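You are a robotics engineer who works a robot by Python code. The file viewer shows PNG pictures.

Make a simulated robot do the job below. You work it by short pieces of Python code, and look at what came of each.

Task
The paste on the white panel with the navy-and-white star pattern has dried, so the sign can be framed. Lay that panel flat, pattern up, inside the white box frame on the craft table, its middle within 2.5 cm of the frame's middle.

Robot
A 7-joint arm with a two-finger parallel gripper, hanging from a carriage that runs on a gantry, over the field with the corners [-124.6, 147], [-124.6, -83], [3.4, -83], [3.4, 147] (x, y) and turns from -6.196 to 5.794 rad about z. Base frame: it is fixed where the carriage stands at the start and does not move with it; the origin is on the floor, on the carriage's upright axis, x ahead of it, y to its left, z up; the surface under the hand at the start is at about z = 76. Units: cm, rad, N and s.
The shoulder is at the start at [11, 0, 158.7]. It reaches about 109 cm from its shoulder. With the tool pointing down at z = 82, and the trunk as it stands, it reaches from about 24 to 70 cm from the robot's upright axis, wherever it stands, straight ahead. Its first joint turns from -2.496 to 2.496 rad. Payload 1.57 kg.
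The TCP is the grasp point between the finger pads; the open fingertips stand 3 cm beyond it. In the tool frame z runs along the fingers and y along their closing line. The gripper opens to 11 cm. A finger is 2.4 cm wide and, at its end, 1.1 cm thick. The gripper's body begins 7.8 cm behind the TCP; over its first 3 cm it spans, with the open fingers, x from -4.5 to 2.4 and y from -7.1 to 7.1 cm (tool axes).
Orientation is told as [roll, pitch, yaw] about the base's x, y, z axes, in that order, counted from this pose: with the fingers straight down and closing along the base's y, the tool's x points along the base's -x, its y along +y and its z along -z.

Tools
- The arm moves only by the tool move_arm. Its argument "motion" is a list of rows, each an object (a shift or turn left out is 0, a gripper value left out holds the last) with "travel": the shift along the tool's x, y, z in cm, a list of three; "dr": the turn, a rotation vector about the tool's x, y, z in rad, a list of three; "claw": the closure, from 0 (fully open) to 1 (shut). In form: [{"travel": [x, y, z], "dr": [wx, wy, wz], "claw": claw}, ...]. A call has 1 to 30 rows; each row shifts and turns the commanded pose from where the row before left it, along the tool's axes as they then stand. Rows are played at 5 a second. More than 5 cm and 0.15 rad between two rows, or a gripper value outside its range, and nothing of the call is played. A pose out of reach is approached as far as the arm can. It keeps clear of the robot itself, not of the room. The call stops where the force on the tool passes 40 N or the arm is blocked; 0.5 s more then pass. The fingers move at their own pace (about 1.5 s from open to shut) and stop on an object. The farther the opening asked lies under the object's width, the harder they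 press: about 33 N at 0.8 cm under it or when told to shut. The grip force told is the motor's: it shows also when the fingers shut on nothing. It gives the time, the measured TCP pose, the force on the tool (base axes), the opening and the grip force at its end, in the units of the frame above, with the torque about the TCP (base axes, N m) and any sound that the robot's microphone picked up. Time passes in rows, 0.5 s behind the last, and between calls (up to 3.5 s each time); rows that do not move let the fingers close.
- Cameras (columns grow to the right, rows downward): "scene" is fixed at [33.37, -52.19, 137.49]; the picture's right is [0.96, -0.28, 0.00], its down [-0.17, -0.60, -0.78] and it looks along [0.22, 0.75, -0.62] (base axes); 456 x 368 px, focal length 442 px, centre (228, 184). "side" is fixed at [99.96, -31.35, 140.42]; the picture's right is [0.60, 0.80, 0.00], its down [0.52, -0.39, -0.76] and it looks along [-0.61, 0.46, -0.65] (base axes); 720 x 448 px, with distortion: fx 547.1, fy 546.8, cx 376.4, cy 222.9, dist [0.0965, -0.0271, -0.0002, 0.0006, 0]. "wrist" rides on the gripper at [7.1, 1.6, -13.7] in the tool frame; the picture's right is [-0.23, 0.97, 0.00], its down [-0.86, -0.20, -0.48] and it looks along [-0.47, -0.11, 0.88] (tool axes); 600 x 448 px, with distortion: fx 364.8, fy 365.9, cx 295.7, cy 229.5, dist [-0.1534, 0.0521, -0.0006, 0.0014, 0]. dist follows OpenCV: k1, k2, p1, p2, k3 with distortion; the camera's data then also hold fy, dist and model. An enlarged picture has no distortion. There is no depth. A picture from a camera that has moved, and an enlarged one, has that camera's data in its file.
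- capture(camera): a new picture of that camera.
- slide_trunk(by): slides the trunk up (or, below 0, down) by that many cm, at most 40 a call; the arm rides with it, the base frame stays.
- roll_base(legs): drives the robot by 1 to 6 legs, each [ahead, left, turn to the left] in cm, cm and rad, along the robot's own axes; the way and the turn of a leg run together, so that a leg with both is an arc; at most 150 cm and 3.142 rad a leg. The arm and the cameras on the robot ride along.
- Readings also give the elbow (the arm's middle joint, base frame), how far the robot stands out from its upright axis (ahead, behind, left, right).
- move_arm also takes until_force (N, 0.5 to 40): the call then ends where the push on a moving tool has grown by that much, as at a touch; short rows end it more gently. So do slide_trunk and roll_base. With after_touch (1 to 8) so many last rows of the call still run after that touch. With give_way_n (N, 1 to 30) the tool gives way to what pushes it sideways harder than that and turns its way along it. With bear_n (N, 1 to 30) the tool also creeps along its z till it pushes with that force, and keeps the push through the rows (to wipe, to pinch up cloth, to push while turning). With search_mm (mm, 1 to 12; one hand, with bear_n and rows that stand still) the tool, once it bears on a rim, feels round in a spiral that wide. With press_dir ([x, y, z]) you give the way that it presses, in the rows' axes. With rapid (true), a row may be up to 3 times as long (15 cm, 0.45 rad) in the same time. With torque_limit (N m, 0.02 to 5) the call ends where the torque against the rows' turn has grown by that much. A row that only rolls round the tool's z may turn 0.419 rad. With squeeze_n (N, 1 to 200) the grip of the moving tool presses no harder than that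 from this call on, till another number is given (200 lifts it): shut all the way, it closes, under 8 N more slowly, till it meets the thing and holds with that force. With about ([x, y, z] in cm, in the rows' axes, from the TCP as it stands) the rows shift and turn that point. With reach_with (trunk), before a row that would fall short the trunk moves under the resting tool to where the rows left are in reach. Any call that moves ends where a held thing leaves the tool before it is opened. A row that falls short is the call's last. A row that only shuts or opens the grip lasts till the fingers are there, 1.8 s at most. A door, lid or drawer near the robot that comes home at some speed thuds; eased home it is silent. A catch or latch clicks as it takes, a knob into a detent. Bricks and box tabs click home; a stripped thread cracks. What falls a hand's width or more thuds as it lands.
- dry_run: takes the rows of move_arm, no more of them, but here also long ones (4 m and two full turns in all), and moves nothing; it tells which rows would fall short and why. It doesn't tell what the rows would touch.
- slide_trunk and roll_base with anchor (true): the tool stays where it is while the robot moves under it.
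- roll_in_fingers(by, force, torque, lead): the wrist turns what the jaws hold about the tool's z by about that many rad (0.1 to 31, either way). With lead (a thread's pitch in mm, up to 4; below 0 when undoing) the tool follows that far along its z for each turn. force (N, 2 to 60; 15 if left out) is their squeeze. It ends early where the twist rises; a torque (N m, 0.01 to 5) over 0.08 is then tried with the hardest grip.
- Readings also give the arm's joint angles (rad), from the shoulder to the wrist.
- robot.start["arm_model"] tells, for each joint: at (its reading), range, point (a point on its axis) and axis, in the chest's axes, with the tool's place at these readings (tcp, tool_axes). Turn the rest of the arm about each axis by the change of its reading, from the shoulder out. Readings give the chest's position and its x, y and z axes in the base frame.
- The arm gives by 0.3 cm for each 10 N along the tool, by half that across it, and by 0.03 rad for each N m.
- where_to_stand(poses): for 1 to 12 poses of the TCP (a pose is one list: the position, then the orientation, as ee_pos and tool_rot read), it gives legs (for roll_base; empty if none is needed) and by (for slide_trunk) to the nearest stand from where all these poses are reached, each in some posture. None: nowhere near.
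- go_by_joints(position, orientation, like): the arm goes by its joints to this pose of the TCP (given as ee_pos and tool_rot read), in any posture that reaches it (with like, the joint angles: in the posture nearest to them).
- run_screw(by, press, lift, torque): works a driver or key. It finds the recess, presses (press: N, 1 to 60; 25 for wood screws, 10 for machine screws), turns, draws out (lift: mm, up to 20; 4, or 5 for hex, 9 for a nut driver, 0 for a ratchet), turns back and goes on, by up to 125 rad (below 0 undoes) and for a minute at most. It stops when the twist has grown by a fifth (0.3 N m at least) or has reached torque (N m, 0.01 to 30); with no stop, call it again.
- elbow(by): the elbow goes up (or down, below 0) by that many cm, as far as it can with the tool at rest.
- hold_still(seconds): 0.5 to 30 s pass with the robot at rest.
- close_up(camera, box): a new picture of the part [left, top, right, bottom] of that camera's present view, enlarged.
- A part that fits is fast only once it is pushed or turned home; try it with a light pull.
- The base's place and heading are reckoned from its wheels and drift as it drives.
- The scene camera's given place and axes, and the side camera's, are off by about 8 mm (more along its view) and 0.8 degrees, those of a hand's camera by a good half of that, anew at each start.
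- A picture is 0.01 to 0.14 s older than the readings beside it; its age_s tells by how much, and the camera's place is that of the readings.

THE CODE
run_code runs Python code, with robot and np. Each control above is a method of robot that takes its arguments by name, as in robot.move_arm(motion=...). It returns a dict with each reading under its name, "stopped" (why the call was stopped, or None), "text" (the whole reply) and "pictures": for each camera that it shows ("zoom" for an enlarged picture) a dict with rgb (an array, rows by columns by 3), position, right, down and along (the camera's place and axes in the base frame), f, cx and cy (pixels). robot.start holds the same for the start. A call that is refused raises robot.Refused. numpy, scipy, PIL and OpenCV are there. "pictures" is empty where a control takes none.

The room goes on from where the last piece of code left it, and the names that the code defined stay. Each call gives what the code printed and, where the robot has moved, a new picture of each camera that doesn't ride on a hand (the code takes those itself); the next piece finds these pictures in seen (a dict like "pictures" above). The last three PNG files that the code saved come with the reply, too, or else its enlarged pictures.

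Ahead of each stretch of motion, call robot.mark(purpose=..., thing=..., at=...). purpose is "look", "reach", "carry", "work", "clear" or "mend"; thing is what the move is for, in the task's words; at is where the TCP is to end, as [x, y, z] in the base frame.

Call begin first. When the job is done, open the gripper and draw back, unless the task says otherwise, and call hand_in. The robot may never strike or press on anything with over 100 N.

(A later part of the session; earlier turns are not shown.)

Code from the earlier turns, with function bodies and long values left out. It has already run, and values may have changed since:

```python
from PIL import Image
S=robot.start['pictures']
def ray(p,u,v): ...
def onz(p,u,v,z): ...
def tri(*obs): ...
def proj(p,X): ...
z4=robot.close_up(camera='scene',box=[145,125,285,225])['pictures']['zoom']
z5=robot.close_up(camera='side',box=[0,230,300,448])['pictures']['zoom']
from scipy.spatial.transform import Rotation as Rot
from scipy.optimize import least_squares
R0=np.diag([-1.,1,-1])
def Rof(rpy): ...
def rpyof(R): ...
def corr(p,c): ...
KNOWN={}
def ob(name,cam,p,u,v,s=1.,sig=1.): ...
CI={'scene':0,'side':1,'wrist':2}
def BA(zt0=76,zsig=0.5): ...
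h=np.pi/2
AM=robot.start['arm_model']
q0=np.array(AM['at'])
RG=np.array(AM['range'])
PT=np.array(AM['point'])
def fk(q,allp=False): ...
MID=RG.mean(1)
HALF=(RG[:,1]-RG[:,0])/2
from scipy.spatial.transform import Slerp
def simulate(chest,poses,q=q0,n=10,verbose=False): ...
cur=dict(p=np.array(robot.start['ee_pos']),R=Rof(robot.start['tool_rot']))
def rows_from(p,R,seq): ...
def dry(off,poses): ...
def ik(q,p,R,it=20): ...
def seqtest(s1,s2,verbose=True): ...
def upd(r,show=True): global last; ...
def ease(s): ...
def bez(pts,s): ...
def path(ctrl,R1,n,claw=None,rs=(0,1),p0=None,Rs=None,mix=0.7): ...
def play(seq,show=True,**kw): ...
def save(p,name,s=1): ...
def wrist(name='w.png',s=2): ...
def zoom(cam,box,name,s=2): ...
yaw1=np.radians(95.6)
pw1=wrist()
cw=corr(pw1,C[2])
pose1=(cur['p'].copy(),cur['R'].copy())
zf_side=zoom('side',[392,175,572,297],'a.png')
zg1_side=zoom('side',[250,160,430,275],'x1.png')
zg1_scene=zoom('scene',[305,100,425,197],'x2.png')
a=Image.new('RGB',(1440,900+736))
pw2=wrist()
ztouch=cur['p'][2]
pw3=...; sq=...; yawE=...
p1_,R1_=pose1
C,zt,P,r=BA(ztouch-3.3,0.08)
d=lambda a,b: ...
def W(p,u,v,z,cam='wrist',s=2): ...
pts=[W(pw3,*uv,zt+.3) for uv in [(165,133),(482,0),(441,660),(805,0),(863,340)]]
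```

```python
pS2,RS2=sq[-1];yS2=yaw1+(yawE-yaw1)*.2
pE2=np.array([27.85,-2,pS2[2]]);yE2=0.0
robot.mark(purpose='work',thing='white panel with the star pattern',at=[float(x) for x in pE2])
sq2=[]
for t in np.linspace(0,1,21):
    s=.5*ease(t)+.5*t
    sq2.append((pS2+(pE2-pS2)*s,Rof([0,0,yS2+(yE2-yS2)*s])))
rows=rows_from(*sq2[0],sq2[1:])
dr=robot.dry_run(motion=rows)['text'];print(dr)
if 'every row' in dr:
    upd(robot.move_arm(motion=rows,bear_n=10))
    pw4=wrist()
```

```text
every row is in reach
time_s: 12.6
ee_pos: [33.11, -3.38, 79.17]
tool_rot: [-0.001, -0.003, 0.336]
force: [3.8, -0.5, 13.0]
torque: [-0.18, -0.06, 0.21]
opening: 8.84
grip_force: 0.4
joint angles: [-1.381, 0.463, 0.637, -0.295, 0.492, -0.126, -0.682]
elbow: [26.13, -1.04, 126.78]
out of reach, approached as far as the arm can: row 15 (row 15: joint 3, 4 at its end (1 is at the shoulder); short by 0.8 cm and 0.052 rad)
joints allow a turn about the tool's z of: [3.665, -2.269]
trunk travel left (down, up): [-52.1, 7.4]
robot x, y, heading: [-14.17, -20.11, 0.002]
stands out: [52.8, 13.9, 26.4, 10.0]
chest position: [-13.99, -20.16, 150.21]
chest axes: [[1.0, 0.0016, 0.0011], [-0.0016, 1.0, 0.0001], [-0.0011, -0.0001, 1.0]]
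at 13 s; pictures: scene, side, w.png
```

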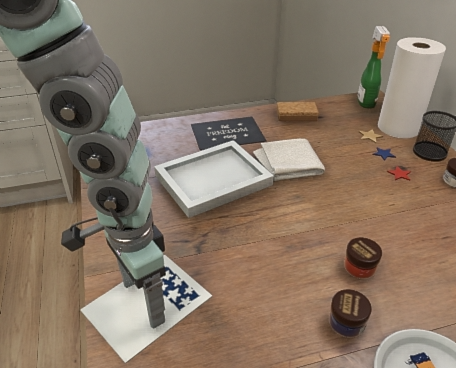

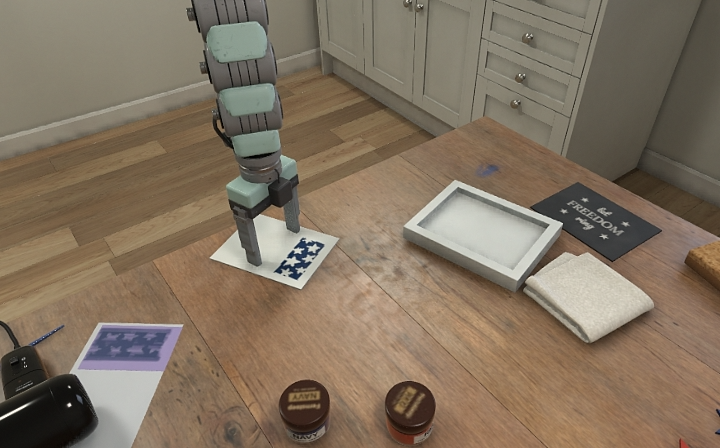

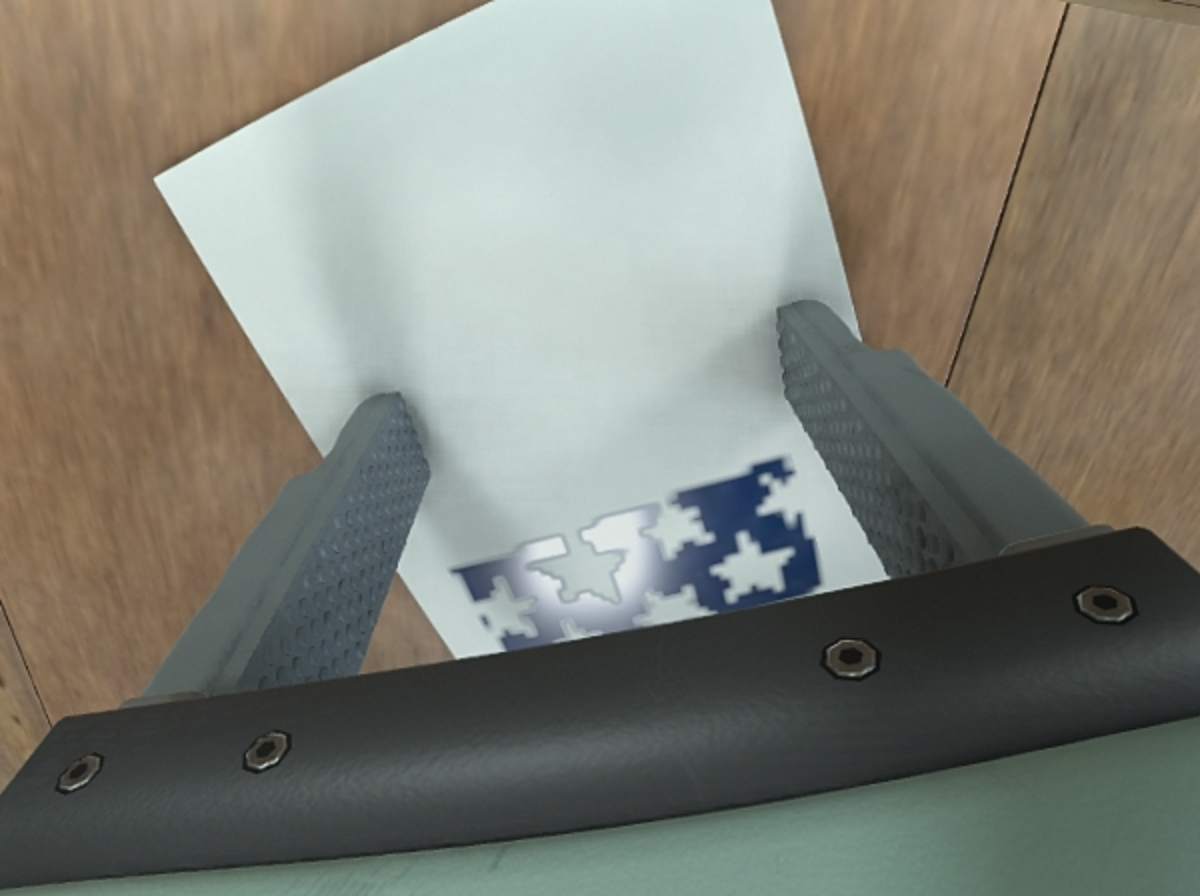

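```python
qn=np.clip(np.array(last['joint angles']),RG[:,0],RG[:,1]);ch=np.array(last['chest position'])
print(fk(qn)[0]+ch,rpyof(fk(qn)[1]),cur['p'])
pts=[W(pw4,*uv,zt+.3) for uv in [(153,179),(493,0),(456,658),(772,0),(862,340)]]
for x in pts: print(x,cur['R'].T@(x-cur['p']))
a=np.arctan2(*(pts[2]-pts[0])[[1,0]]);print(np.degrees(a),np.degrees(last['tool_rot'][2]))
pcen=pts[0]+8.8*np.array([np.cos(a),np.sin(a),0])+6.6*np.array([-np.sin(a),np.cos(a),0]);print(pcen,cur['R'].T@(pcen-cur['p']))
print('edge',W(pw4,1068,4,zt),W(pw4,1199,25,zt))
A=[[28,-2,79.2,0,0,-.05]]
print(dry(np.zeros(3),A)['text'])
for s2 in [[-22,8,-14],[-26,8,-14],[-28,12,-14],[-26,14,-18],[-30,14,-18]]:
    s2=np.array(s2,float);s1=s2*[1,1,0]
    A=[list(cur['p'])+last['tool_rot'],[28,-2,79.2,0,0,-.05],[27,-2,83,0,0,-.1],[12,-3,76.2-s2[2],h,0,-1.45]]
    B=[[18.5,-3,76.2,h,0,-1.45],[19,-2,84,h-.1,0,-1.45],[30,12,88,h-.25,0,-1.35],[43,24,84,h-.3,0,-1.3],[42,24,82,h-.8,0,-1.3],[40,23,86,h-1.2,0,-1.3]]
    L=[list(np.array(a[:3])-s1)+a[3:] for a in A]+[list(np.array(a[:3])-s2)+a[3:] for a in B]
    print(s2,simulate(ch,L,q=qn,n=10,verbose=True));print(dry(np.zeros(3),L)['text'])
```

```text
8 -3.37 76.3 ] [-0.34 -0.11  2.87]
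edge [23.51  5.12 76.  ] [23.47  8.01 76.  ]
would fall short: row 1 (row 1: joint 3, 4 at its end (1 is at the shoulder); short by 5.4 cm and 0.384 rad; another posture of the arm reaches the last pose; with reach_with the robot looks for a place from which the rows are in reach)
[ 55.11 -11.38  79.17  -0.    -0.     0.34] [-0.09  0.37  0.06 -0.2   0.02 -0.61 -0.06] 0.04 elbow [ 36.78 -14.29 118.15]
[ 50.   -10.    79.2    0.     0.    -0.05] [-0.18  0.44  0.25 -0.46  0.07 -0.45  0.04] 0.0 elbow [ 38.51 -10.66 122.58]
[ 49.  -10.   83.    0.    0.   -0.1] [-0.21  0.53  0.33 -0.61  0.08 -0.38  0.02] 0.0 elbow [ 40.28  -9.69 127.73]
[ 34.   -11.    90.2    1.57   0.    -1.45] [ 0.58 -0.17 -0.48 -0.76 -0.39  0.56  0.27] 0.0 elbow [ 11.94 -29.73 106.96]
[ 40.5  -11.    90.2    1.57   0.    -1.45] [ 0.55 -0.17 -0.58 -0.63 -0.37  0.49  0.32] 0.0 elbow [ 14.93 -27.35 108.8 ]
[ 41.   -10.    98.     1.47   0.    -1.45] [ 0.62 -0.12 -0.72 -0.86 -0.25  0.47  0.18] 0.0 elbow [ 16.7  -32.44 112.48]
[ 52.     4.   102.     1.32   0.    -1.35] [ 0.52 -0.29 -0.91 -0.52 -0.16  0.21  0.12] 0.0 elbow [ 20.08 -19.51 117.41]
[65.   16.   98.    1.27  0.   -1.3 ] [-0.08  0.31 -0.26 -0.22  0.34  0.13  0.15] 0.0 elbow [ 31.95  -6.4  116.32]
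[64.   16.   96.    0.77  0.   -1.3 ] [-0.15  0.54 -0.07 -0.6   0.56  0.07  0.03] 0.0 elbow [ 38.85  -3.28 127.62]
[ 62.    15.   100.     0.37   0.    -1.3 ] [-0.17  0.66 -0.09 -0.78  0.95  0.13 -0.31] 0.0 elbow [ 39.39  -0.06 134.46]
[-22.   8. -14.] (np.float64(0.03969891553148427), np.float64(0.9612284841204086))
would fall short: row 1 (row 1: the arm can't take that pose from this posture; short by 1.0 cm and 0.0 rad; another posture of the arm reaches the last pose; with reach_with the robot looks for a place from which the rows are in reach)
[ 59.11 -11.38  79.17  -0.    -0.     0.34] [-0.13  0.39  0.16 -0.21  0.04 -0.59 -0.07] 0.122 elbow [ 37.43 -14.   119.32]
[ 54.   -10.    79.2    0.     0.    -0.05] [-0.13  0.37  0.12 -0.21  0.04 -0.6   0.07] 0.022 elbow [ 36.61 -12.87 118.32]
[ 53.  -10.   83.    0.    0.   -0.1] [-0.11  0.51  0.08 -0.48  0.02 -0.47  0.09] 0.0 elbow [ 40.83 -11.95 125.89]
[ 38.   -11.    90.2    1.57   0.    -1.45] [ 0.78 -0.31 -0.46 -0.73 -0.55  0.38  0.3 ] 0.0 elbow [  7.65 -28.29 106.73]
[ 44.5  -11.    90.2    1.57   0.    -1.45] [ 0.65 -0.35 -0.6  -0.49 -0.54  0.38  0.39] 0.0 elbow [ 13.29 -22.96 109.85]
[ 45.   -10.    98.     1.47   0.    -1.45] [ 0.74 -0.27 -0.69 -0.8  -0.35  0.31  0.18] 0.0 elbow [ 13.19 -31.07 111.47]
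[ 56.     4.   102.     1.32   0.    -1.35] [ 0.47 -0.42 -0.99 -0.28 -0.37  0.08  0.26] 0.0 elbow [ 19.24 -12.93 120.99]
[69.   16.   98.    1.27  0.   -1.3 ] [-0.22  0.41  0.09 -0.3   0.29  0.1   0.29] 0.028 elbow [ 34.71  -2.44 120.31]
[68.   16.   96.    0.77  0.   -1.3 ] [-0.25  0.44  0.16 -0.49  0.9   0.05 -0.27] 0.013 elbow [ 35.05  -0.97 122.11]
[ 66.    15.   100.     0.37   0.    -1.3 ] [-0.16  0.56 -0.11 -0.55  1.    0.25 -0.37] 0.054 elbow [ 38.17  -1.13 128.53]
[-26.   8. -14.] (np.float64(0.12202228173872676), np.float64(1.000000000349357))
would fall short: row 1, 2, 10 (row 1: the arm can't take that pose from this posture; short by 5.4 cm and 0.0 rad; the last pose is in reach with the trunk moved by -5.0 cm; with reach_with the robot looks for a place from which the rows are in reach)
[ 61.11 -15.38  79.17  -0.    -0.     0.34] [-0.04  0.37 -0.   -0.15 -0.   -0.62 -0.07] 0.162 elbow [ 37.17 -17.65 118.23]
[ 56.   -14.    79.2    0.     0.    -0.05] [-0.05  0.35 -0.   -0.15 -0.   -0.64  0.06] 0.052 elbow [ 36.35 -16.54 117.26]
[ 55.  -14.   83.    0.    0.   -0.1] [-0.01  0.29 -0.12  0.06 -0.04 -0.79  0.08] 0.0 elbow [ 33.46 -16.79 114.29]
[ 40.   -15.    90.2    1.57   0.    -1.45] [ 0.64 -0.53 -0.26  0.11  0.42 -0.7  -0.38] 0.0 elbow [  4.02 -10.88 108.15]
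[ 46.5  -15.    90.2    1.57   0.    -1.45] [ 0.63 -0.4  -0.35 -0.19  0.46 -0.57 -0.49] 0.0 elbow [  6.69 -18.11 106.23]
[ 47.   -14.    98.     1.47   0.    -1.45] [ 0.53 -0.61 -0.55  0.35  0.32 -0.62 -0.26] 0.0 elbow [  9.01  -6.1  114.35]
[ 58.     0.   102.     1.32   0.    -1.35] [ 0.36 -0.35 -0.76 -0.01  0.44 -0.2  -0.37] 0.0 elbow [ 14.14  -9.69 113.83]
[71.   12.   98.    1.27  0.   -1.3 ] [-0.21  0.4   0.13 -0.26  0.27  0.06  0.31] 0.006 elbow [ 35.22  -4.93 119.59]
[70.   12.   96.    0.77  0.   -1.3 ] [-0.24  0.45  0.17 -0.52  0.95  0.01 -0.33] 0.001 elbow [ 36.18  -2.79 122.61]
[ 68.    11.   100.     0.37   0.    -1.3 ] [-0.12  0.56 -0.13 -0.56  1.    0.24 -0.39] 0.06 elbow [ 39.37  -4.   128.77]
[-28.  12. -14.] (np.float64(0.16214708657247665), np.float64(1.000000000349357))
would fall short: row 1, 2, 10 (row 1: the arm can't take that pose from this posture; short by 7.3 cm and 0.0 rad; the last pose is in reach with the trunk moved by -5.0 cm; with reach_with the robot looks for a place from which the rows are in reach)
[ 59.11 -17.38  79.17  -0.    -0.     0.34] [-0.07  0.34  0.11 -0.11  0.03 -0.65 -0.1 ] 0.111 elbow [ 36.19 -18.43 116.91]
[ 54.   -16.    79.2    0.     0.    -0.05] [-0.06  0.31  0.05 -0.07  0.02 -0.68  0.05] 0.0 elbow [ 34.65 -17.76 115.07]
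[ 53.  -16.   83.    0.    0.   -0.1] [-0.06  0.21  0.06  0.2   0.02 -0.86  0.07] 0.0 elbow [ 30.5  -18.57 111.05]
[ 38.   -17.    94.2    1.57   0.    -1.45] [-0.12 -0.4   0.3   0.5   0.38  0.15  0.29] 0.0 elbow [ -1.71 -31.3  105.54]
[ 44.5  -17.    94.2    1.57   0.    -1.45] [-0.11 -0.31  0.32  0.45  0.38  0.11  0.3 ] 0.0 elbow [  3.63 -30.42 104.6 ]
[ 45.   -16.   102.     1.47   0.    -1.45] [-0.04 -0.3   0.27  0.49  0.77  0.   -0.09] 0.0 elbow [  1.7  -29.94 104.03]
[ 56.    -2.   106.     1.32   0.    -1.35] [-0.27 -0.11  0.49  0.33  0.98  0.18 -0.2 ] 0.0 elbow [ 18.8  -23.89 107.44]
[ 69.    10.   102.     1.27   0.    -1.3 ] [-0.25  0.21  0.29 -0.08  0.76  0.01 -0.1 ] 0.0 elbow [ 29.62 -10.16 112.39]
[ 68.    10.   100.     0.77   0.    -1.3 ] [-0.1   0.33 -0.17 -0.2   0.94  0.23 -0.39] 0.0 elbow [ 32.96  -6.97 116.46]
[ 66.     9.   104.     0.37   0.    -1.3 ] [-0.05  0.55 -0.31 -0.48  0.99  0.34 -0.39] 0.0 elbow [ 39.28  -6.71 128.82]
[-26.  14. -18.] (np.float64(0.11099478679579891), np.float64(0.9875253179340988))
would fall short: row 1, 2, 4, 5, 6, 7, 8, 9, 10 (row 1: the arm can't take that pose from this posture; short by 5.0 cm and 0.0 rad; another posture of the arm reaches the last pose; with reach_with the robot looks for a place from which the rows are in reach)
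[ 63.11 -17.38  79.17  -0.    -0.     0.34] [-0.07  0.36  0.12 -0.12  0.03 -0.63 -0.1 ] 0.204 elbow [ 37.03 -18.38 118.04]
[ 58.   -16.    79.2    0.     0.    -0.05] [-0.08  0.35  0.12 -0.12  0.03 -0.65  0.03] 0.089 elbow [ 36.26 -17.43 117.1 ]
[ 57.  -16.   83.    0.    0.   -0.1] [-0.06  0.38  0.06 -0.13  0.02 -0.69  0.06] 0.0 elbow [ 37.47 -17.54 118.62]
[ 42.   -17.    94.2    1.57   0.    -1.45] [-0.06 -0.34  0.22  0.52  0.29  0.06  0.34] 0.0 elbow [ -0.38 -28.3  103.85]
[ 48.5  -17.    94.2    1.57   0.    -1.45] [-0.07 -0.24  0.23  0.45  0.29  0.04  0.34] 0.0 elbow [  5.58 -27.67 103.26]
[ 49.   -16.   102.     1.47   0.    -1.45] [ 0.13 -0.29 -0.21  0.67  0.26 -0.32  0.2 ] 0.0 elbow [  2.96 -16.66 103.25]
[ 60.    -2.   106.     1.32   0.    -1.35] [ 0.12 -0.13 -0.74  0.51  0.01 -0.36  0.2 ] 0.0 elbow [ 14.9   -5.44 112.87]
[ 73.    10.   102.     1.27   0.    -1.3 ] [-0.2   0.31 -0.03  0.05 -0.23 -0.21  0.74] 0.0 elbow [ 30.21  -2.45 115.05]
[ 72.    10.   100.     0.77   0.    -1.3 ] [-0.11  0.46 -0.22 -0.06 -0.12 -0.45  0.62] 0.0 elbow [ 36.07  -3.46 123.13]
[ 70.     9.   104.     0.37   0.    -1.3 ] [-0.16  0.6  -0.02 -0.14 -0.02 -0.66  0.58] 0.042 elbow [ 39.92  -2.69 131.13]
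[-30.  14. -18.] (np.float64(0.20350780774423935), np.float64(0.9500246470476076))
would fall short: row 1, 2, 10 (row 1: the arm can't take that pose from this posture; short by 9.5 cm and 0.0 rad; the last pose is in reach with the trunk moved by -5.0 cm; with reach_with the robot looks for a place from which the rows are in reach)
at 13 s; pictures: scene, side
```

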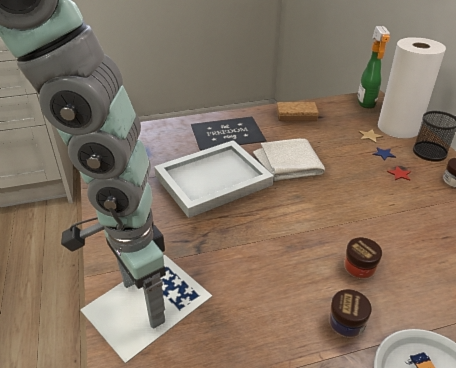

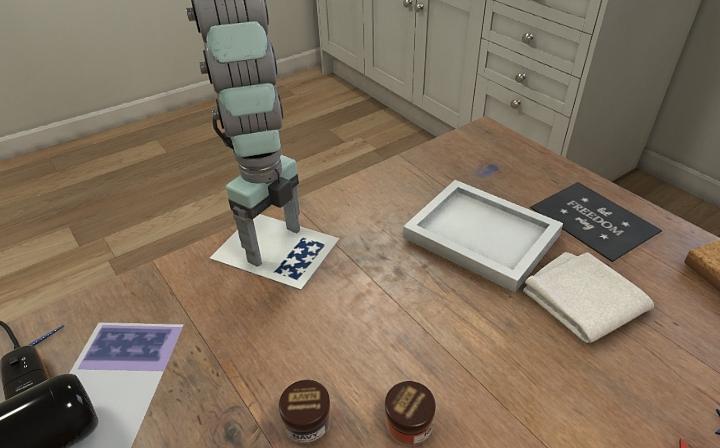

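```python
print(fk(qn)[0]+ch,rpyof(fk(qn)[1]),cur['p'])
print(np.degrees(np.arctan2(*(pts[2]-pts[0])[[1,0]])),np.degrees(last['tool_rot'][2]),pcen)
for s1,s2 in [([-12,0,0],[-26,6,-14]),([-18,4,0],[-18,4,-14]),([-20,4,0],[-20,4,-14]),([-20,4,0],[-20,4,-10]),([-12,0,0],[-28,4,-18]),([-12,0,0],[-28,0,-20])]:
    s2=np.array(s2,float);s1=np.array(s1,float)
    A=[list(cur['p'])+last['tool_rot'],[28,-2,79.2,0,0,-.05],[27,-2,83,0,0,-.1]]
    B=[[12,-3,76.2,h,0,-1.45],[18.5,-3,76.2,h,0,-1.45],[19,-2,84,h-.1,0,-1.45],[30,12,88,h-.25,0,-1.35],[43,24,84,h-.3,0,-1.3],[42,24,82,h-.8,0,-1.3],[40,23,86,h-1.2,0,-1.3]]
    L=[list(np.array(a[:3])-s1)+a[3:] for a in A]+[list(np.array(a[:3])-s2)+a[3:] for a in B]
    print(s1,s2,dry(np.zeros(3),L)['text'])
```

```text
[27.81  3.92 91.17] [0.   0.   0.35] [33.11 -3.38 79.17]
28.212824884758913 19.251381916395662 [33.48 -3.37 76.3 ]
[-12.   0.   0.] [-26.   6. -14.] would fall short: row 4, 5, 6, 7, 8, 10 (row 4: joint 3, 4 at its end (1 is at the shoulder); short by 9.8 cm and 1.885 rad; the last pose is in reach with the trunk moved by -10.0 cm; with reach_with the robot looks for a place from which the rows are in reach)
[-18.   4.   0.] [-18.   4. -14.] would fall short: row 4, 5, 6, 7, 8, 9 (row 4: joint 3, 4 at its end (1 is at the shoulder); short by 15.0 cm and 1.763 rad; another posture of the arm reaches the last pose; with reach_with the robot looks for a place from which the rows are in reach)
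[-20.   4.   0.] [-20.   4. -14.] would fall short: row 4, 5, 6, 7, 8, 9 (row 4: joint 3, 4 at its end (1 is at the shoulder); short by 14.5 cm and 1.693 rad; another posture of the arm reaches the last pose; with reach_with the robot looks for a place from which the rows are in reach)
[-20.   4.   0.] [-20.   4. -10.] would fall short: row 4, 5, 6, 7, 8 (row 4: joint 3, 4 at its end (1 is at the shoulder); short by 13.1 cm and 1.676 rad; another posture of the arm reaches the last pose; with reach_with the robot looks for a place from which the rows are in reach)
[-12.   0.   0.] [-28.   4. -18.] would fall short: row 4, 5, 6, 7, 8, 10 (row 4: joint 3, 4 at its end (1 is at the shoulder); short by 11.9 cm and 1.885 rad; no clear posture reaches the last pose from here; it does with the tool turned by [0.209, -0.14, 0.07] rad about the base axes; with reach_with the robot looks for a place from which the rows are in reach)
[-12.   0.   0.] [-28.   0. -20.] would fall short: row 4, 5, 6, 7, 8, 9, 10 (row 4: joint 3, 4 at its end (1 is at the shoulder); short by 12.8 cm and 1.885 rad; no clear posture reaches the last pose from here; it does with the tool turned by [0.07, -0.244, 0.0] rad about the base axes; with reach_with the robot looks for a place from which the rows are in reach)
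at 13 s; pictures: scene, side
```

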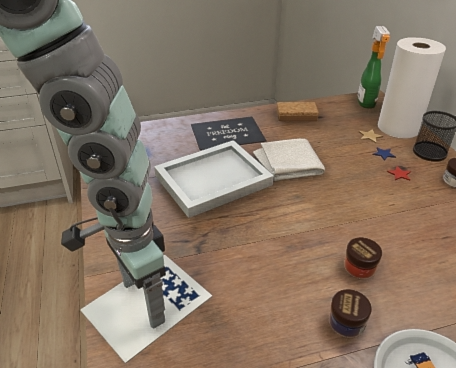

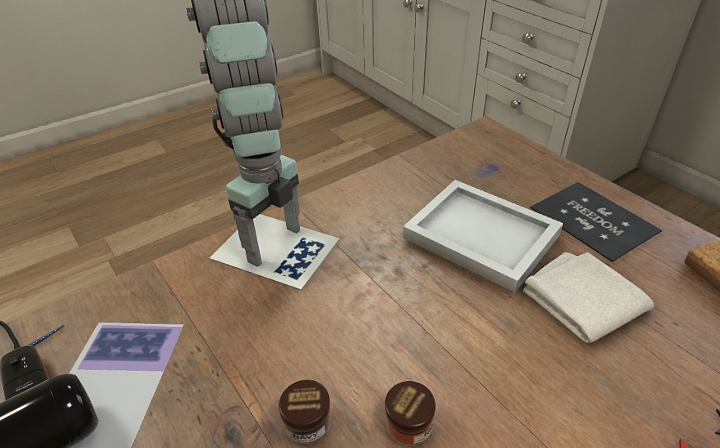

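```python
AX0=np.array([[0,0,-1],[0,-1,0],[-1,0,0],[0,-1,0],[0,0,-1],[0,-1,0],[0,0,-1]],float)
def rotm(a,t):
    K=np.array([[0,-a[2],a[1]],[a[2],0,-a[0]],[-a[1],a[0],0]]);return np.eye(3)+np.sin(t)*K+(1-np.cos(t))*K@K
def fk2(q,L,full=False):
    l0,a2,l1,a3,l2,a4,l3,a6,l4=L
    segs=[[0],[l0,a2,a2],[l1,a3],[l2,a4,a4,a4],[l3/2],[l3/2,a6,a6],[l4/2]]
    R=np.eye(3);p=np.array([11,0,8.5]);pts=[];axs=[];allp=[]
    for i in range(7):
        Ri=rotm(AX0[i],q[i]);pp=[]
        axs.append(R@AX0[i]*len(segs[i]))
        for l in segs[i]:
            p=p-l*R[:,2];pp.append(p);R=R@Ri
        pts.append(np.mean(pp,0));allp+=pp
    p=p-l4/2*R[:,2]
    return (p,R@R0,np.array(pts),np.array(axs))+((np.array(allp),) if full else ())
DATA=[(q0,np.array(AM['tcp'])),([-0.436,0.415,0.147,-0.105,0.122,-0.281,-1.592],np.array([52.53,-9.09,80.8])-[-14.08,-20.15,150.31]),([-0.421,0.382,0.131,-0.061,0.134,-0.307,-1.569],np.array([52.52,-9,79.34])-[-14.08,-20.15,150.31]),([-0.534,0.45,0.19,-0.199,0.152,-0.192,-1.319],np.array([48,-7.78,79.36])-[-13.99,-20.18,150.2]),(last['joint angles'],cur['p']-ch)]
def rs(L):
    r=[fk2(q,L)[0]-p for q,p in DATA];pp=fk2(q0,L)[2]
    r+=[0.5*(pp[i]-PT[i]) for i in (1,2,3,5)]
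    return np.r_[np.ravel(r),0.01*(L-8)]
s=least_squares(rs,np.array([10,8,8,8,8,8,8,7,18.]));LL=s.x;print(LL,np.abs(s.fun[:27]).max())
def fk(q,allp=False):
    o=fk2(q,LL);return o if allp else o[:2]
print(fk2(q0,LL)[2]-PT)
```

```text
[ 5.58 11.27  3.08  2.42 14.33  4.25 16.89  3.45 24.67] 3.360908061897433
[[ 0.    0.    0.  ]
 [-1.65 -0.87  3.51]
 [-2.54 -0.02 -3.33]
 [-6.72  0.06 -3.38]
 [ 1.57  0.41 -3.56]
 [-2.19  0.25  3.2 ]
 [-0.05  0.35 -5.71]]
at 13 s; pictures: none, as the robot has not moved
```

```python
LL=np.array([8.5,6.5,6.5,6.5,6.5,6.5,12.5,6.5,23.3])
for q,p in DATA: print(fk2(q,LL)[0]-p)
def simulate(chest,poses,q=q0,n=10,verbose=False):
    p,R=fk(q);p=p+chest;worst=0;um=0
    for P_ in poses:
        p1=np.array(P_[:3]);R1=Rof(P_[3:]);sl=Slerp([0,1],Rot.from_matrix([R,R1]));w=0
        for s in np.linspace(0,1,n+1)[1:]:
            q,e=ik(q,p+(p1-p)*s-chest,sl(s).as_matrix());w=max(w,e);um=max(um,np.abs((q-MID)/HALF).max())
        p,R=p1,R1;worst=max(worst,w)
        if verbose: print(np.array(P_[:3]),(q-MID)/HALF,round(w,3))
    return round(worst,3),round(um,2)
def mk(s1,s2):
    s2=np.array(s2,float);s1=np.array(s1,float)
    A=[list(cur['p'])+last['tool_rot'],[28,-2,79.2,0,0,-.05],[27,-2,83,0,0,-.1]]
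    B=[[12,-3,76.2,h,0,-1.45],[18.5,-3,76.2,h,0,-1.45],[22,0,84,h-.1,0,-1.45],[32,14,88,h-.25,0,-1.35],[43,24,84,h-.3,0,-1.3],[42,24,82,h-.8,0,-1.3],[40,23,86,h-1.0,0,-1.3]]
    return [list(np.array(a[:3])-s1)+a[3:] for a in A]+[list(np.array(a[:3])-s2)+a[3:] for a in B]
for s1,s2 in [([-20,8,0],[-20,8,-14]),([-18,8,0],[-33,8,-20]),([-18,12,0],[-36,14,-25]),([-18,12,0],[-40,20,-30])]:
    L=mk(s1,s2);print(s1,s2,simulate(ch,L,q=qn,verbose=True));print(dry(np.zeros(3),L)['text'][:130])
```

```text
[-0.04 -0.03  0.04]
[ 0.04 -0.09  0.01]
[-0.07  0.04  0.07]
[-0.25 -0.01 -0.29]
[-0.24 -0.18 -0.  ]
[ 53.11 -11.38  79.17] [-0.18  0.46  0.26 -0.42  0.06 -0.49 -0.1 ] 0.0
[ 48.  -10.   79.2] [-0.36  0.49  0.63 -0.61  0.15 -0.42 -0.03] 0.0
[ 47. -10.  83.] [-0.44  0.56  0.83 -0.68  0.14 -0.42 -0.04] 0.0
[ 32.  -11.   90.2] [ 1.    0.04  0.04 -1.    0.23 -0.48 -0.69] 0.393
[ 38.5 -11.   90.2] [ 1.   -0.02 -0.07 -1.    0.29 -0.42 -0.7 ] 0.073
[42. -8. 98.] [ 1.   -0.1  -0.07 -1.    0.31 -0.4  -0.74] 0.26
[ 52.   6. 102.] [ 1.   -0.33  0.01 -1.    0.51 -0.26 -0.99] 0.273
[63. 16. 98.] [ 0.69 -0.53 -0.66 -0.58  0.77 -0.17 -0.97] 0.214
[62. 16. 96.] [ 0.71 -0.99 -0.78 -0.16  0.12  0.12 -0.53] 0.0
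[ 60.  15. 100.] [ 0.66 -0.9  -0.92 -0.37  0.14  0.4  -0.51] 0.0
[-20, 8, 0] [-20, 8, -14] (np.float64(0.393), np.float64(1.0))
would fall short: row 4, 5, 6, 7, 8, 9 (row 4: joint 3, 4 at its end (1 is at the shoulder); short by 14.7 cm and 1.728 rad; anoth
[ 51.11 -11.38  79.17] [-0.26  0.49  0.45 -0.53  0.1  -0.44 -0.13] 0.0
[ 46.  -10.   79.2] [-0.4   0.52  0.71 -0.68  0.16 -0.38 -0.05] 0.0
[ 45. -10.  83.] [-0.46  0.58  0.9  -0.74  0.14 -0.38 -0.05] 0.0
[ 45.  -11.   96.2] [ 0.88 -0.04 -0.32 -1.    0.48 -0.47 -0.75] 0.349
[ 51.5 -11.   96.2] [ 0.76  0.01 -0.58 -1.    0.68 -0.5  -0.79] 0.123
[ 55.  -8. 104.] [ 0.64  0.13 -0.96 -1.    0.94 -0.54 -0.81] 0.163
[ 65.   6. 108.] [ 0.67 -0.21 -0.97 -0.83  1.   -0.28 -1.  ] 0.137
[ 76.  16. 104.] [ 1.   -0.92 -0.17 -0.33  0.26 -0.12 -0.72] 0.062
[ 75.  16. 102.] [ 1.   -1.   -0.2  -0.22  0.56 -0.03 -1.  ] 0.258
[ 73.  15. 106.] [ 1.   -1.   -0.22 -0.53 -0.    0.48 -0.47] 0.279
[-18, 8, 0] [-33, 8, -20] (np.float64(0.349), np.float64(1.0))
would fall short: row 4, 5, 6, 7, 8, 9, 10 (row 4: joint 3, 4 at its end (1 is at the shoulder); short by 11.9 cm and 1.763 rad; t
[ 51.11 -15.38  79.17] [-0.25  0.49  0.48 -0.54  0.11 -0.44 -0.16] 0.0
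[ 46.  -14.   79.2] [-0.38  0.52  0.74 -0.69  0.16 -0.38 -0.09] 0.0
[ 45. -14.  83.] [-0.44  0.59  0.93 -0.75  0.14 -0.38 -0.09] 0.0
[ 48.  -17.  101.2] [-0.09  0.37  0.27 -1.    1.   -1.   -0.48] 0.375
[ 54.5 -17.  101.2] [ 0.82  0.05 -0.75 -1.    0.69 -0.43 -0.74] 0.189
[ 58. -14. 109.] [ 0.79  0.07 -1.   -1.    0.85 -0.39 -0.79] 0.184
[ 68.   0. 113.] [ 0.75 -0.23 -1.   -0.86  0.99 -0.22 -1.  ] 0.174
[ 79.  10. 109.] [ 0.95 -0.9  -0.4  -0.42  0.03 -0.01 -0.48] 0.128
[ 78.  10. 107.] [ 1.   -1.   -0.31 -0.47  0.03  0.33 -0.51] 0.054
[ 76.   9. 111.] [ 1.   -1.   -0.34 -0.61  0.04  0.54 -0.51] 0.083
[-18, 12, 0] [-36, 14, -25] (np.float64(0.375), np.float64(1.0))
would fall short: row 4, 5, 6, 7, 8, 10 (row 4: joint 3, 4 at its end (1 is at the shoulder); short by 16.9 cm and 1.78 rad; the l
[ 51.11 -15.38  79.17] [-0.25  0.49  0.48 -0.54  0.11 -0.44 -0.16] 0.0
[ 46.  -14.   79.2] [-0.38  0.52  0.74 -0.69  0.16 -0.38 -0.09] 0.0
[ 45. -14.  83.] [-0.44  0.59  0.93 -0.75  0.14 -0.38 -0.09] 0.0
[ 52.  -23.  106.2] [-0.42  0.35  1.   -1.    1.   -0.84 -0.31] 0.301
[ 58.5 -23.  106.2] [-0.42  0.44  1.   -1.    1.   -0.78 -0.34] 0.28
[ 62. -20. 114.] [-0.34  0.64  1.   -1.    0.91 -0.71 -0.41] 0.304
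[ 72.  -6. 118.] [-0.34  0.99  1.   -1.    0.84 -0.37 -0.5 ] 0.299
[ 83.   4. 114.] [-0.27  0.7   0.43 -0.61  0.91 -0.14 -0.35] 0.096
[ 82.   4. 112.] [-0.01  0.7  -0.31 -0.41  1.    0.3  -0.43] 0.072
[ 80.   3. 116.] [ 0.01  0.68 -0.37 -0.25  1.    0.52 -0.45] 0.143
[-18, 12, 0] [-40, 20, -30] (np.float64(0.304), np.float64(1.0))
would fall short: row 4, 5, 6, 7, 8, 9, 10 (row 4: joint 3, 4 at its end (1 is at the shoulder); short by 23.3 cm and 1.78 rad; no
at 13 s; pictures: scene, side
```

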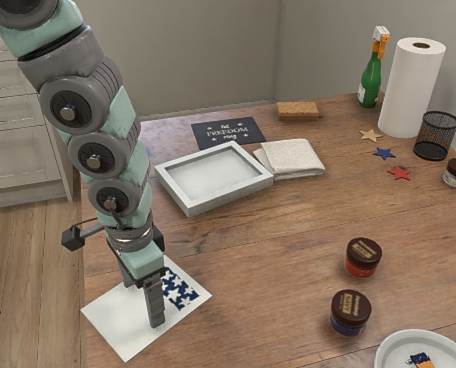

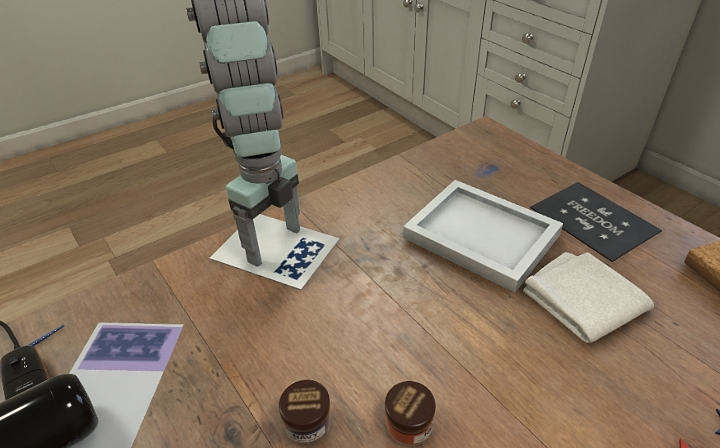

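```python
from PIL import ImageDraw
im=Image.new('RGB',(1300,1000),'white');D=ImageDraw.Draw(im)
def px(r,z): return (200+r*10,-z*10-150)
for r_ in range(-20,111,10): D.line([px(r_,0),px(r_,-115)],fill=(220,220,220));D.text(px(r_,-112),str(r_),fill='black')
for z_ in range(-110,0,10): D.line([px(-20,z_),px(110,z_)],fill=(220,220,220));D.text(px(-19,z_),str(z_),fill='black')
for ang,col in [(0,(255,0,0)),(45,(0,160,0)),(72,(230,150,0)),(90,(0,0,255))]:
    for a in np.linspace(RG[1,0]*.9,RG[1,1]*.95,60):
        for b in np.linspace(RG[3,0]*.9,RG[3,1]*.95,30):
            c=(np.radians(ang)-3*a-4*b)/3
            if abs(c)<.65:
                p=fk2([0,a,0,b,0,c,0],LL)[0]-[11,0,8.5];x,y=px(p[0],p[2])
                if b<-0.21*c: D.ellipse([x-2,y-2,x+2,y+2],fill=col)
                else: D.ellipse([x-2,y-2,x+2,y+2],outline=col)
im.save('a.png')
```

```text
at 13 s; pictures: a.png
```

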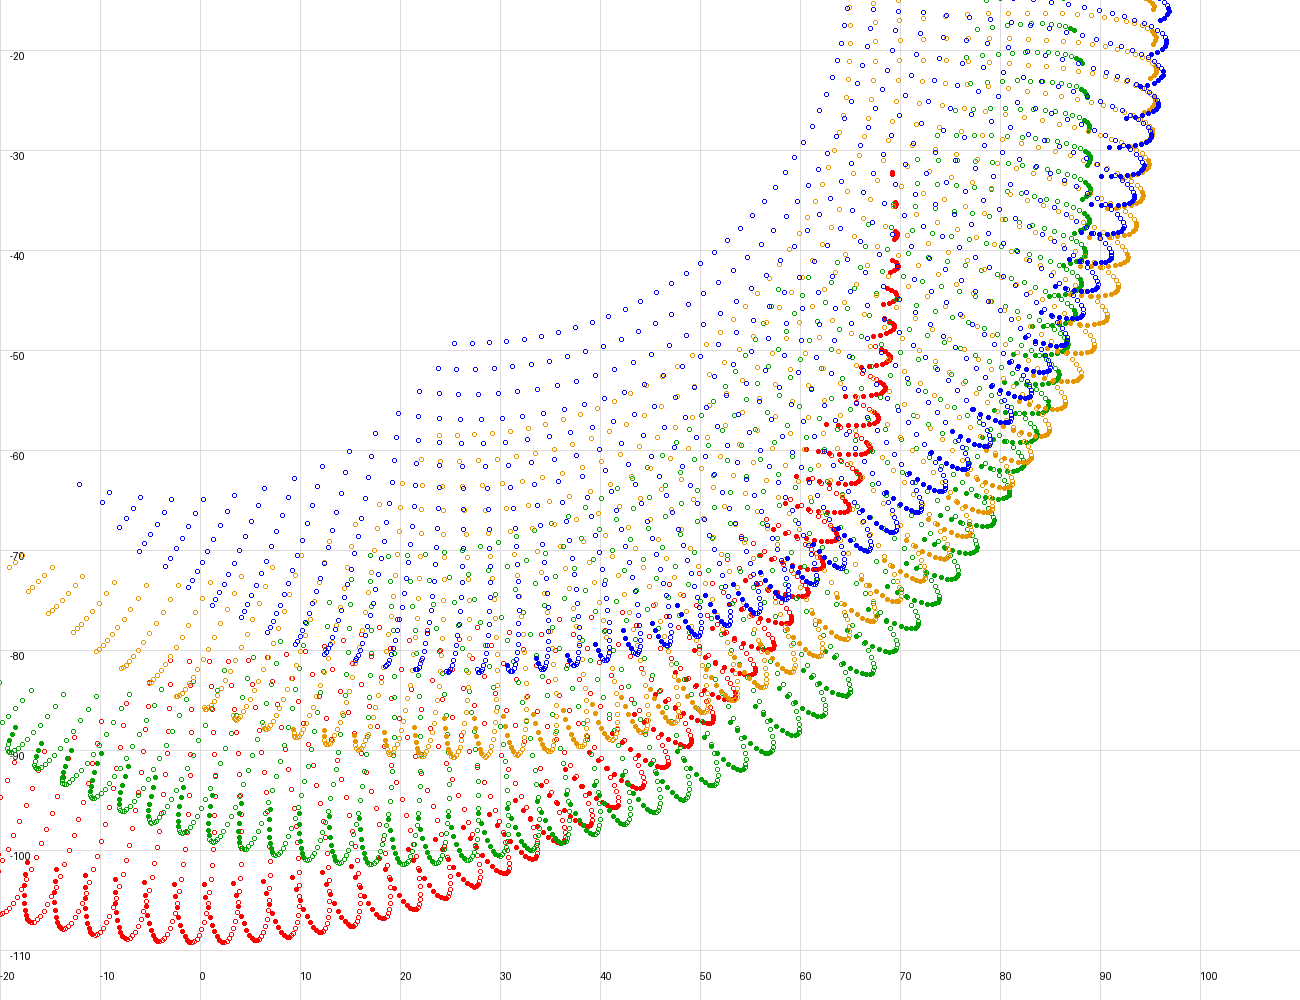

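```python
ch2=np.array([-31,-10,140.2])
qg,e=ik(np.array([0,-.1,0,.25,0,.3,1.5]),np.array([12,-3,76.2])-ch2,Rof([h,0,-1.45]),it=60);print(qg,e)
B=[[18.5,-3,76.2,h,0,-1.45],[22,0,84,h-.1,0,-1.45],[32,14,88,h-.25,0,-1.35],[43,24,84,h-.3,0,-1.3],[42,24,82,h-.8,0,-1.3],[40,23,86,h-1.0,0,-1.3],[41,23,82,h-1.1,0,-1.3]]
res=simulate(ch2,B,q=qg,verbose=True);print(res)
if res[0]<0.01:
    robot.mark(purpose='work',thing='white panel with the star pattern',at=[28,-2,79.2])
    upd(robot.roll_base(legs=[[-17,10,0]],anchor=True))
    pw5=wrist()
    print(dry(np.zeros(3),[[28,-2.5,79.2,0,0,-.07],[27,-2.5,84,0,0,-.07]])['text'])
```

```text
[-0.12 -0.16 -0.05  0.29 -0.06  0.3   1.53] 5.094504440807073e-06
[18.5 -3.  76.2] [-0.05 -0.42 -0.05  0.21 -0.01  0.4   0.51] 0.0
[22  0 84] [-0.07 -0.5  -0.17  0.52 -0.02  0.12  0.48] 0.0
[32 14 88] [-0.08 -0.31 -0.5   0.5  -0.1  -0.08  0.4 ] 0.0
[43 24 84] [ 0.18  0.01 -0.74 -0.28  0.05  0.22  0.19] 0.0
[42 24 82] [ 0.17  0.38 -0.89 -0.53  0.57  0.3  -0.09] 0.0
[40 23 86] [ 0.16  0.65 -1.   -0.64  0.8   0.31 -0.15] 0.0
[41 23 82] [ 0.08  0.58 -0.74 -0.56  0.86  0.34 -0.24] 0.0
(np.float64(0.0), np.float64(1.0))
time_s: 17.0
ee_pos: [32.39, -3.26, 79.31]
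tool_rot: [-0.001, -0.002, 0.336]
force: [-0.6, -1.1, 6.7]
torque: [-0.03, 0.01, 0.19]
opening: 8.79
grip_force: 0.1
joint angles: [-0.871, 0.279, 0.408, 0.012, 0.567, -0.379, -0.387]
elbow: [14.3, -2.28, 118.59]
trunk travel left (down, up): [-52.1, 7.4]
robot x, y, heading: [-31.49, -10.28, 0.011]
stands out: [69.1, 14.0, 17.8, 10.7]
chest position: [-31.29, -10.23, 150.18]
chest axes: [[1.0, 0.0063, 0.0004], [-0.0063, 1.0, -0.0001], [-0.0004, 0.0001, 1.0]]
every row is in reach
at 17 s; pictures: scene, side, w.png
```

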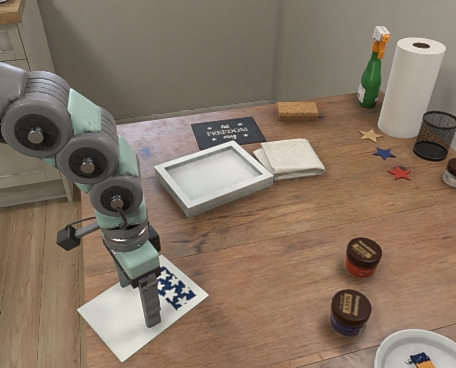

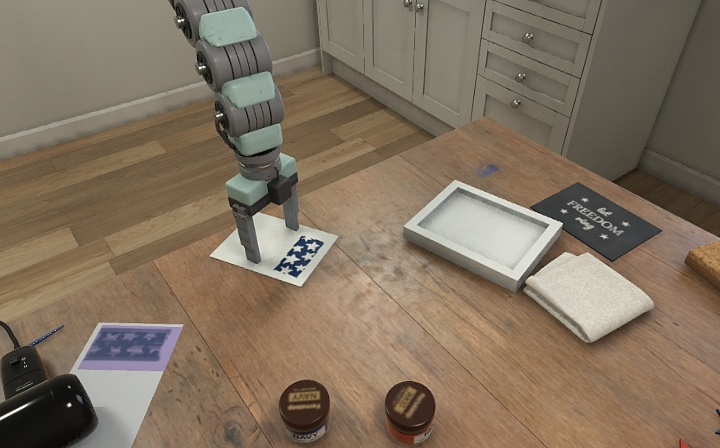

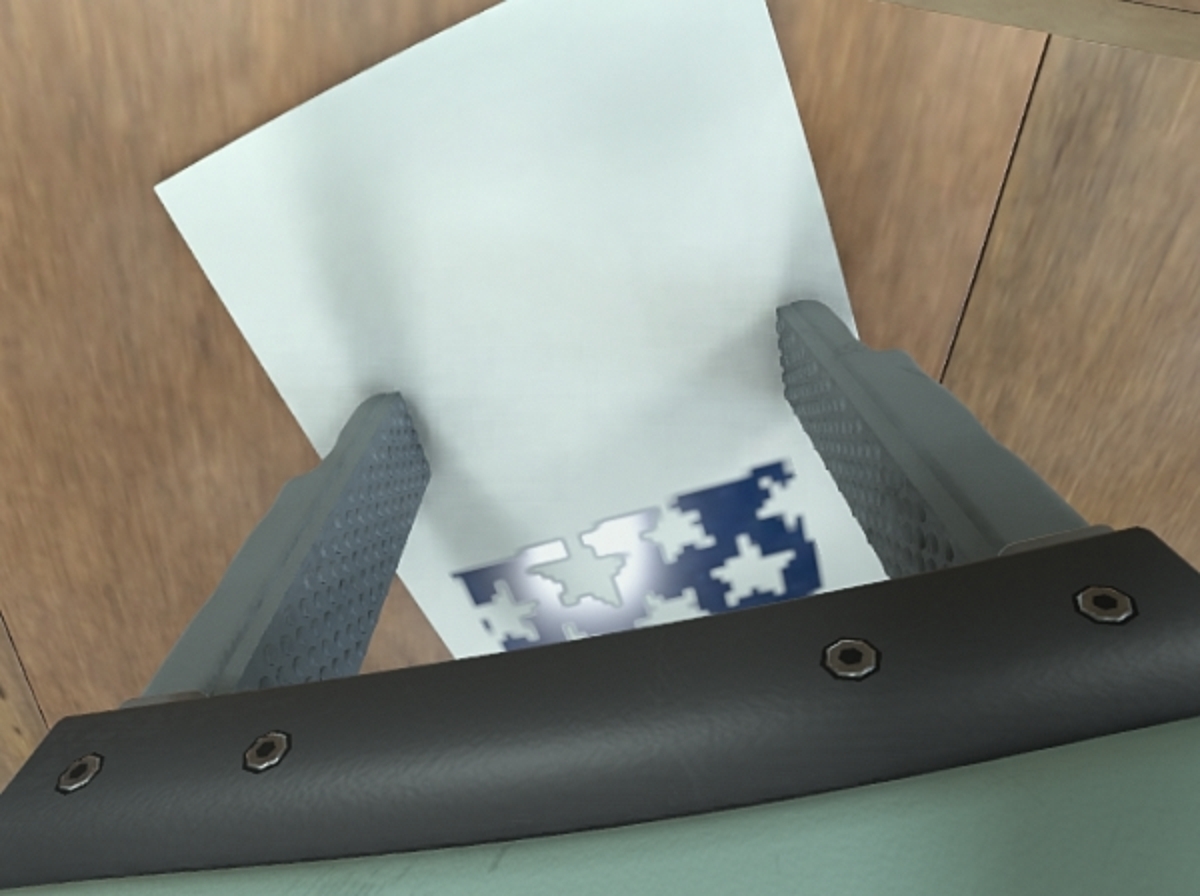

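```python
e1=W(pw5,1050,34,zt);print('edge',e1,W(pw5,880,0,zt),W(pw5,1199,60,zt))
pts=[W(pw5,*uv,zt+.3) for uv in [(154,187),(456,657)]]
a=np.arctan2(*(pts[1]-pts[0])[[1,0]]);pcen=pts[0]+8.8*np.array([np.cos(a),np.sin(a),0])+6.6*np.array([-np.sin(a),np.cos(a),0]);print(np.degrees(a),pcen,cur['R'].T@(pcen-cur['p']))
tx=e1[0]-3.9+8.8-0.45-0.15
robot.mark(purpose='work',thing='white panel with the star pattern',at=[float(tx),-2.3,79.3])
Rs=Rof([0,0,last['tool_rot'][2]])
sq3=path([[tx,-2.3,cur['p'][2]]],Rof([0,0,-.07]),8,Rs=Rs)
upd(robot.move_arm(motion=rows_from(cur['p'],Rs,sq3),bear_n=9))
pw6=wrist()
```

```text
edge [23.57  5.18 76.  ] [23.53  1.5  76.  ] [23.56  8.58 76.  ]
28.54791104056633 [33.08 -3.17 76.3 ] [-0.67 -0.14  3.01]
time_s: 19.1
ee_pos: [28.29, -2.3, 79.3]
tool_rot: [-0.001, -0.007, -0.065]
force: [2.6, -1.5, 6.1]
torque: [-0.05, -0.04, 0.13]
opening: 8.79
grip_force: 0.0
joint angles: [-1.033, 0.374, 0.494, -0.147, 0.529, -0.265, -0.222]
elbow: [14.46, 1.6, 123.2]
joints allow a turn about the tool's z of: [3.142, -3.316]
trunk travel left (down, up): [-52.1, 7.4]
robot x, y, heading: [-31.48, -10.29, 0.011]
stands out: [65.3, 14.0, 22.1, 10.4]
chest position: [-31.24, -10.25, 150.18]
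chest axes: [[1.0, 0.0062, 0.0008], [-0.0062, 1.0, -0.0001], [-0.0008, 0.0001, 1.0]]
at 19 s; pictures: scene, side, w.png
```

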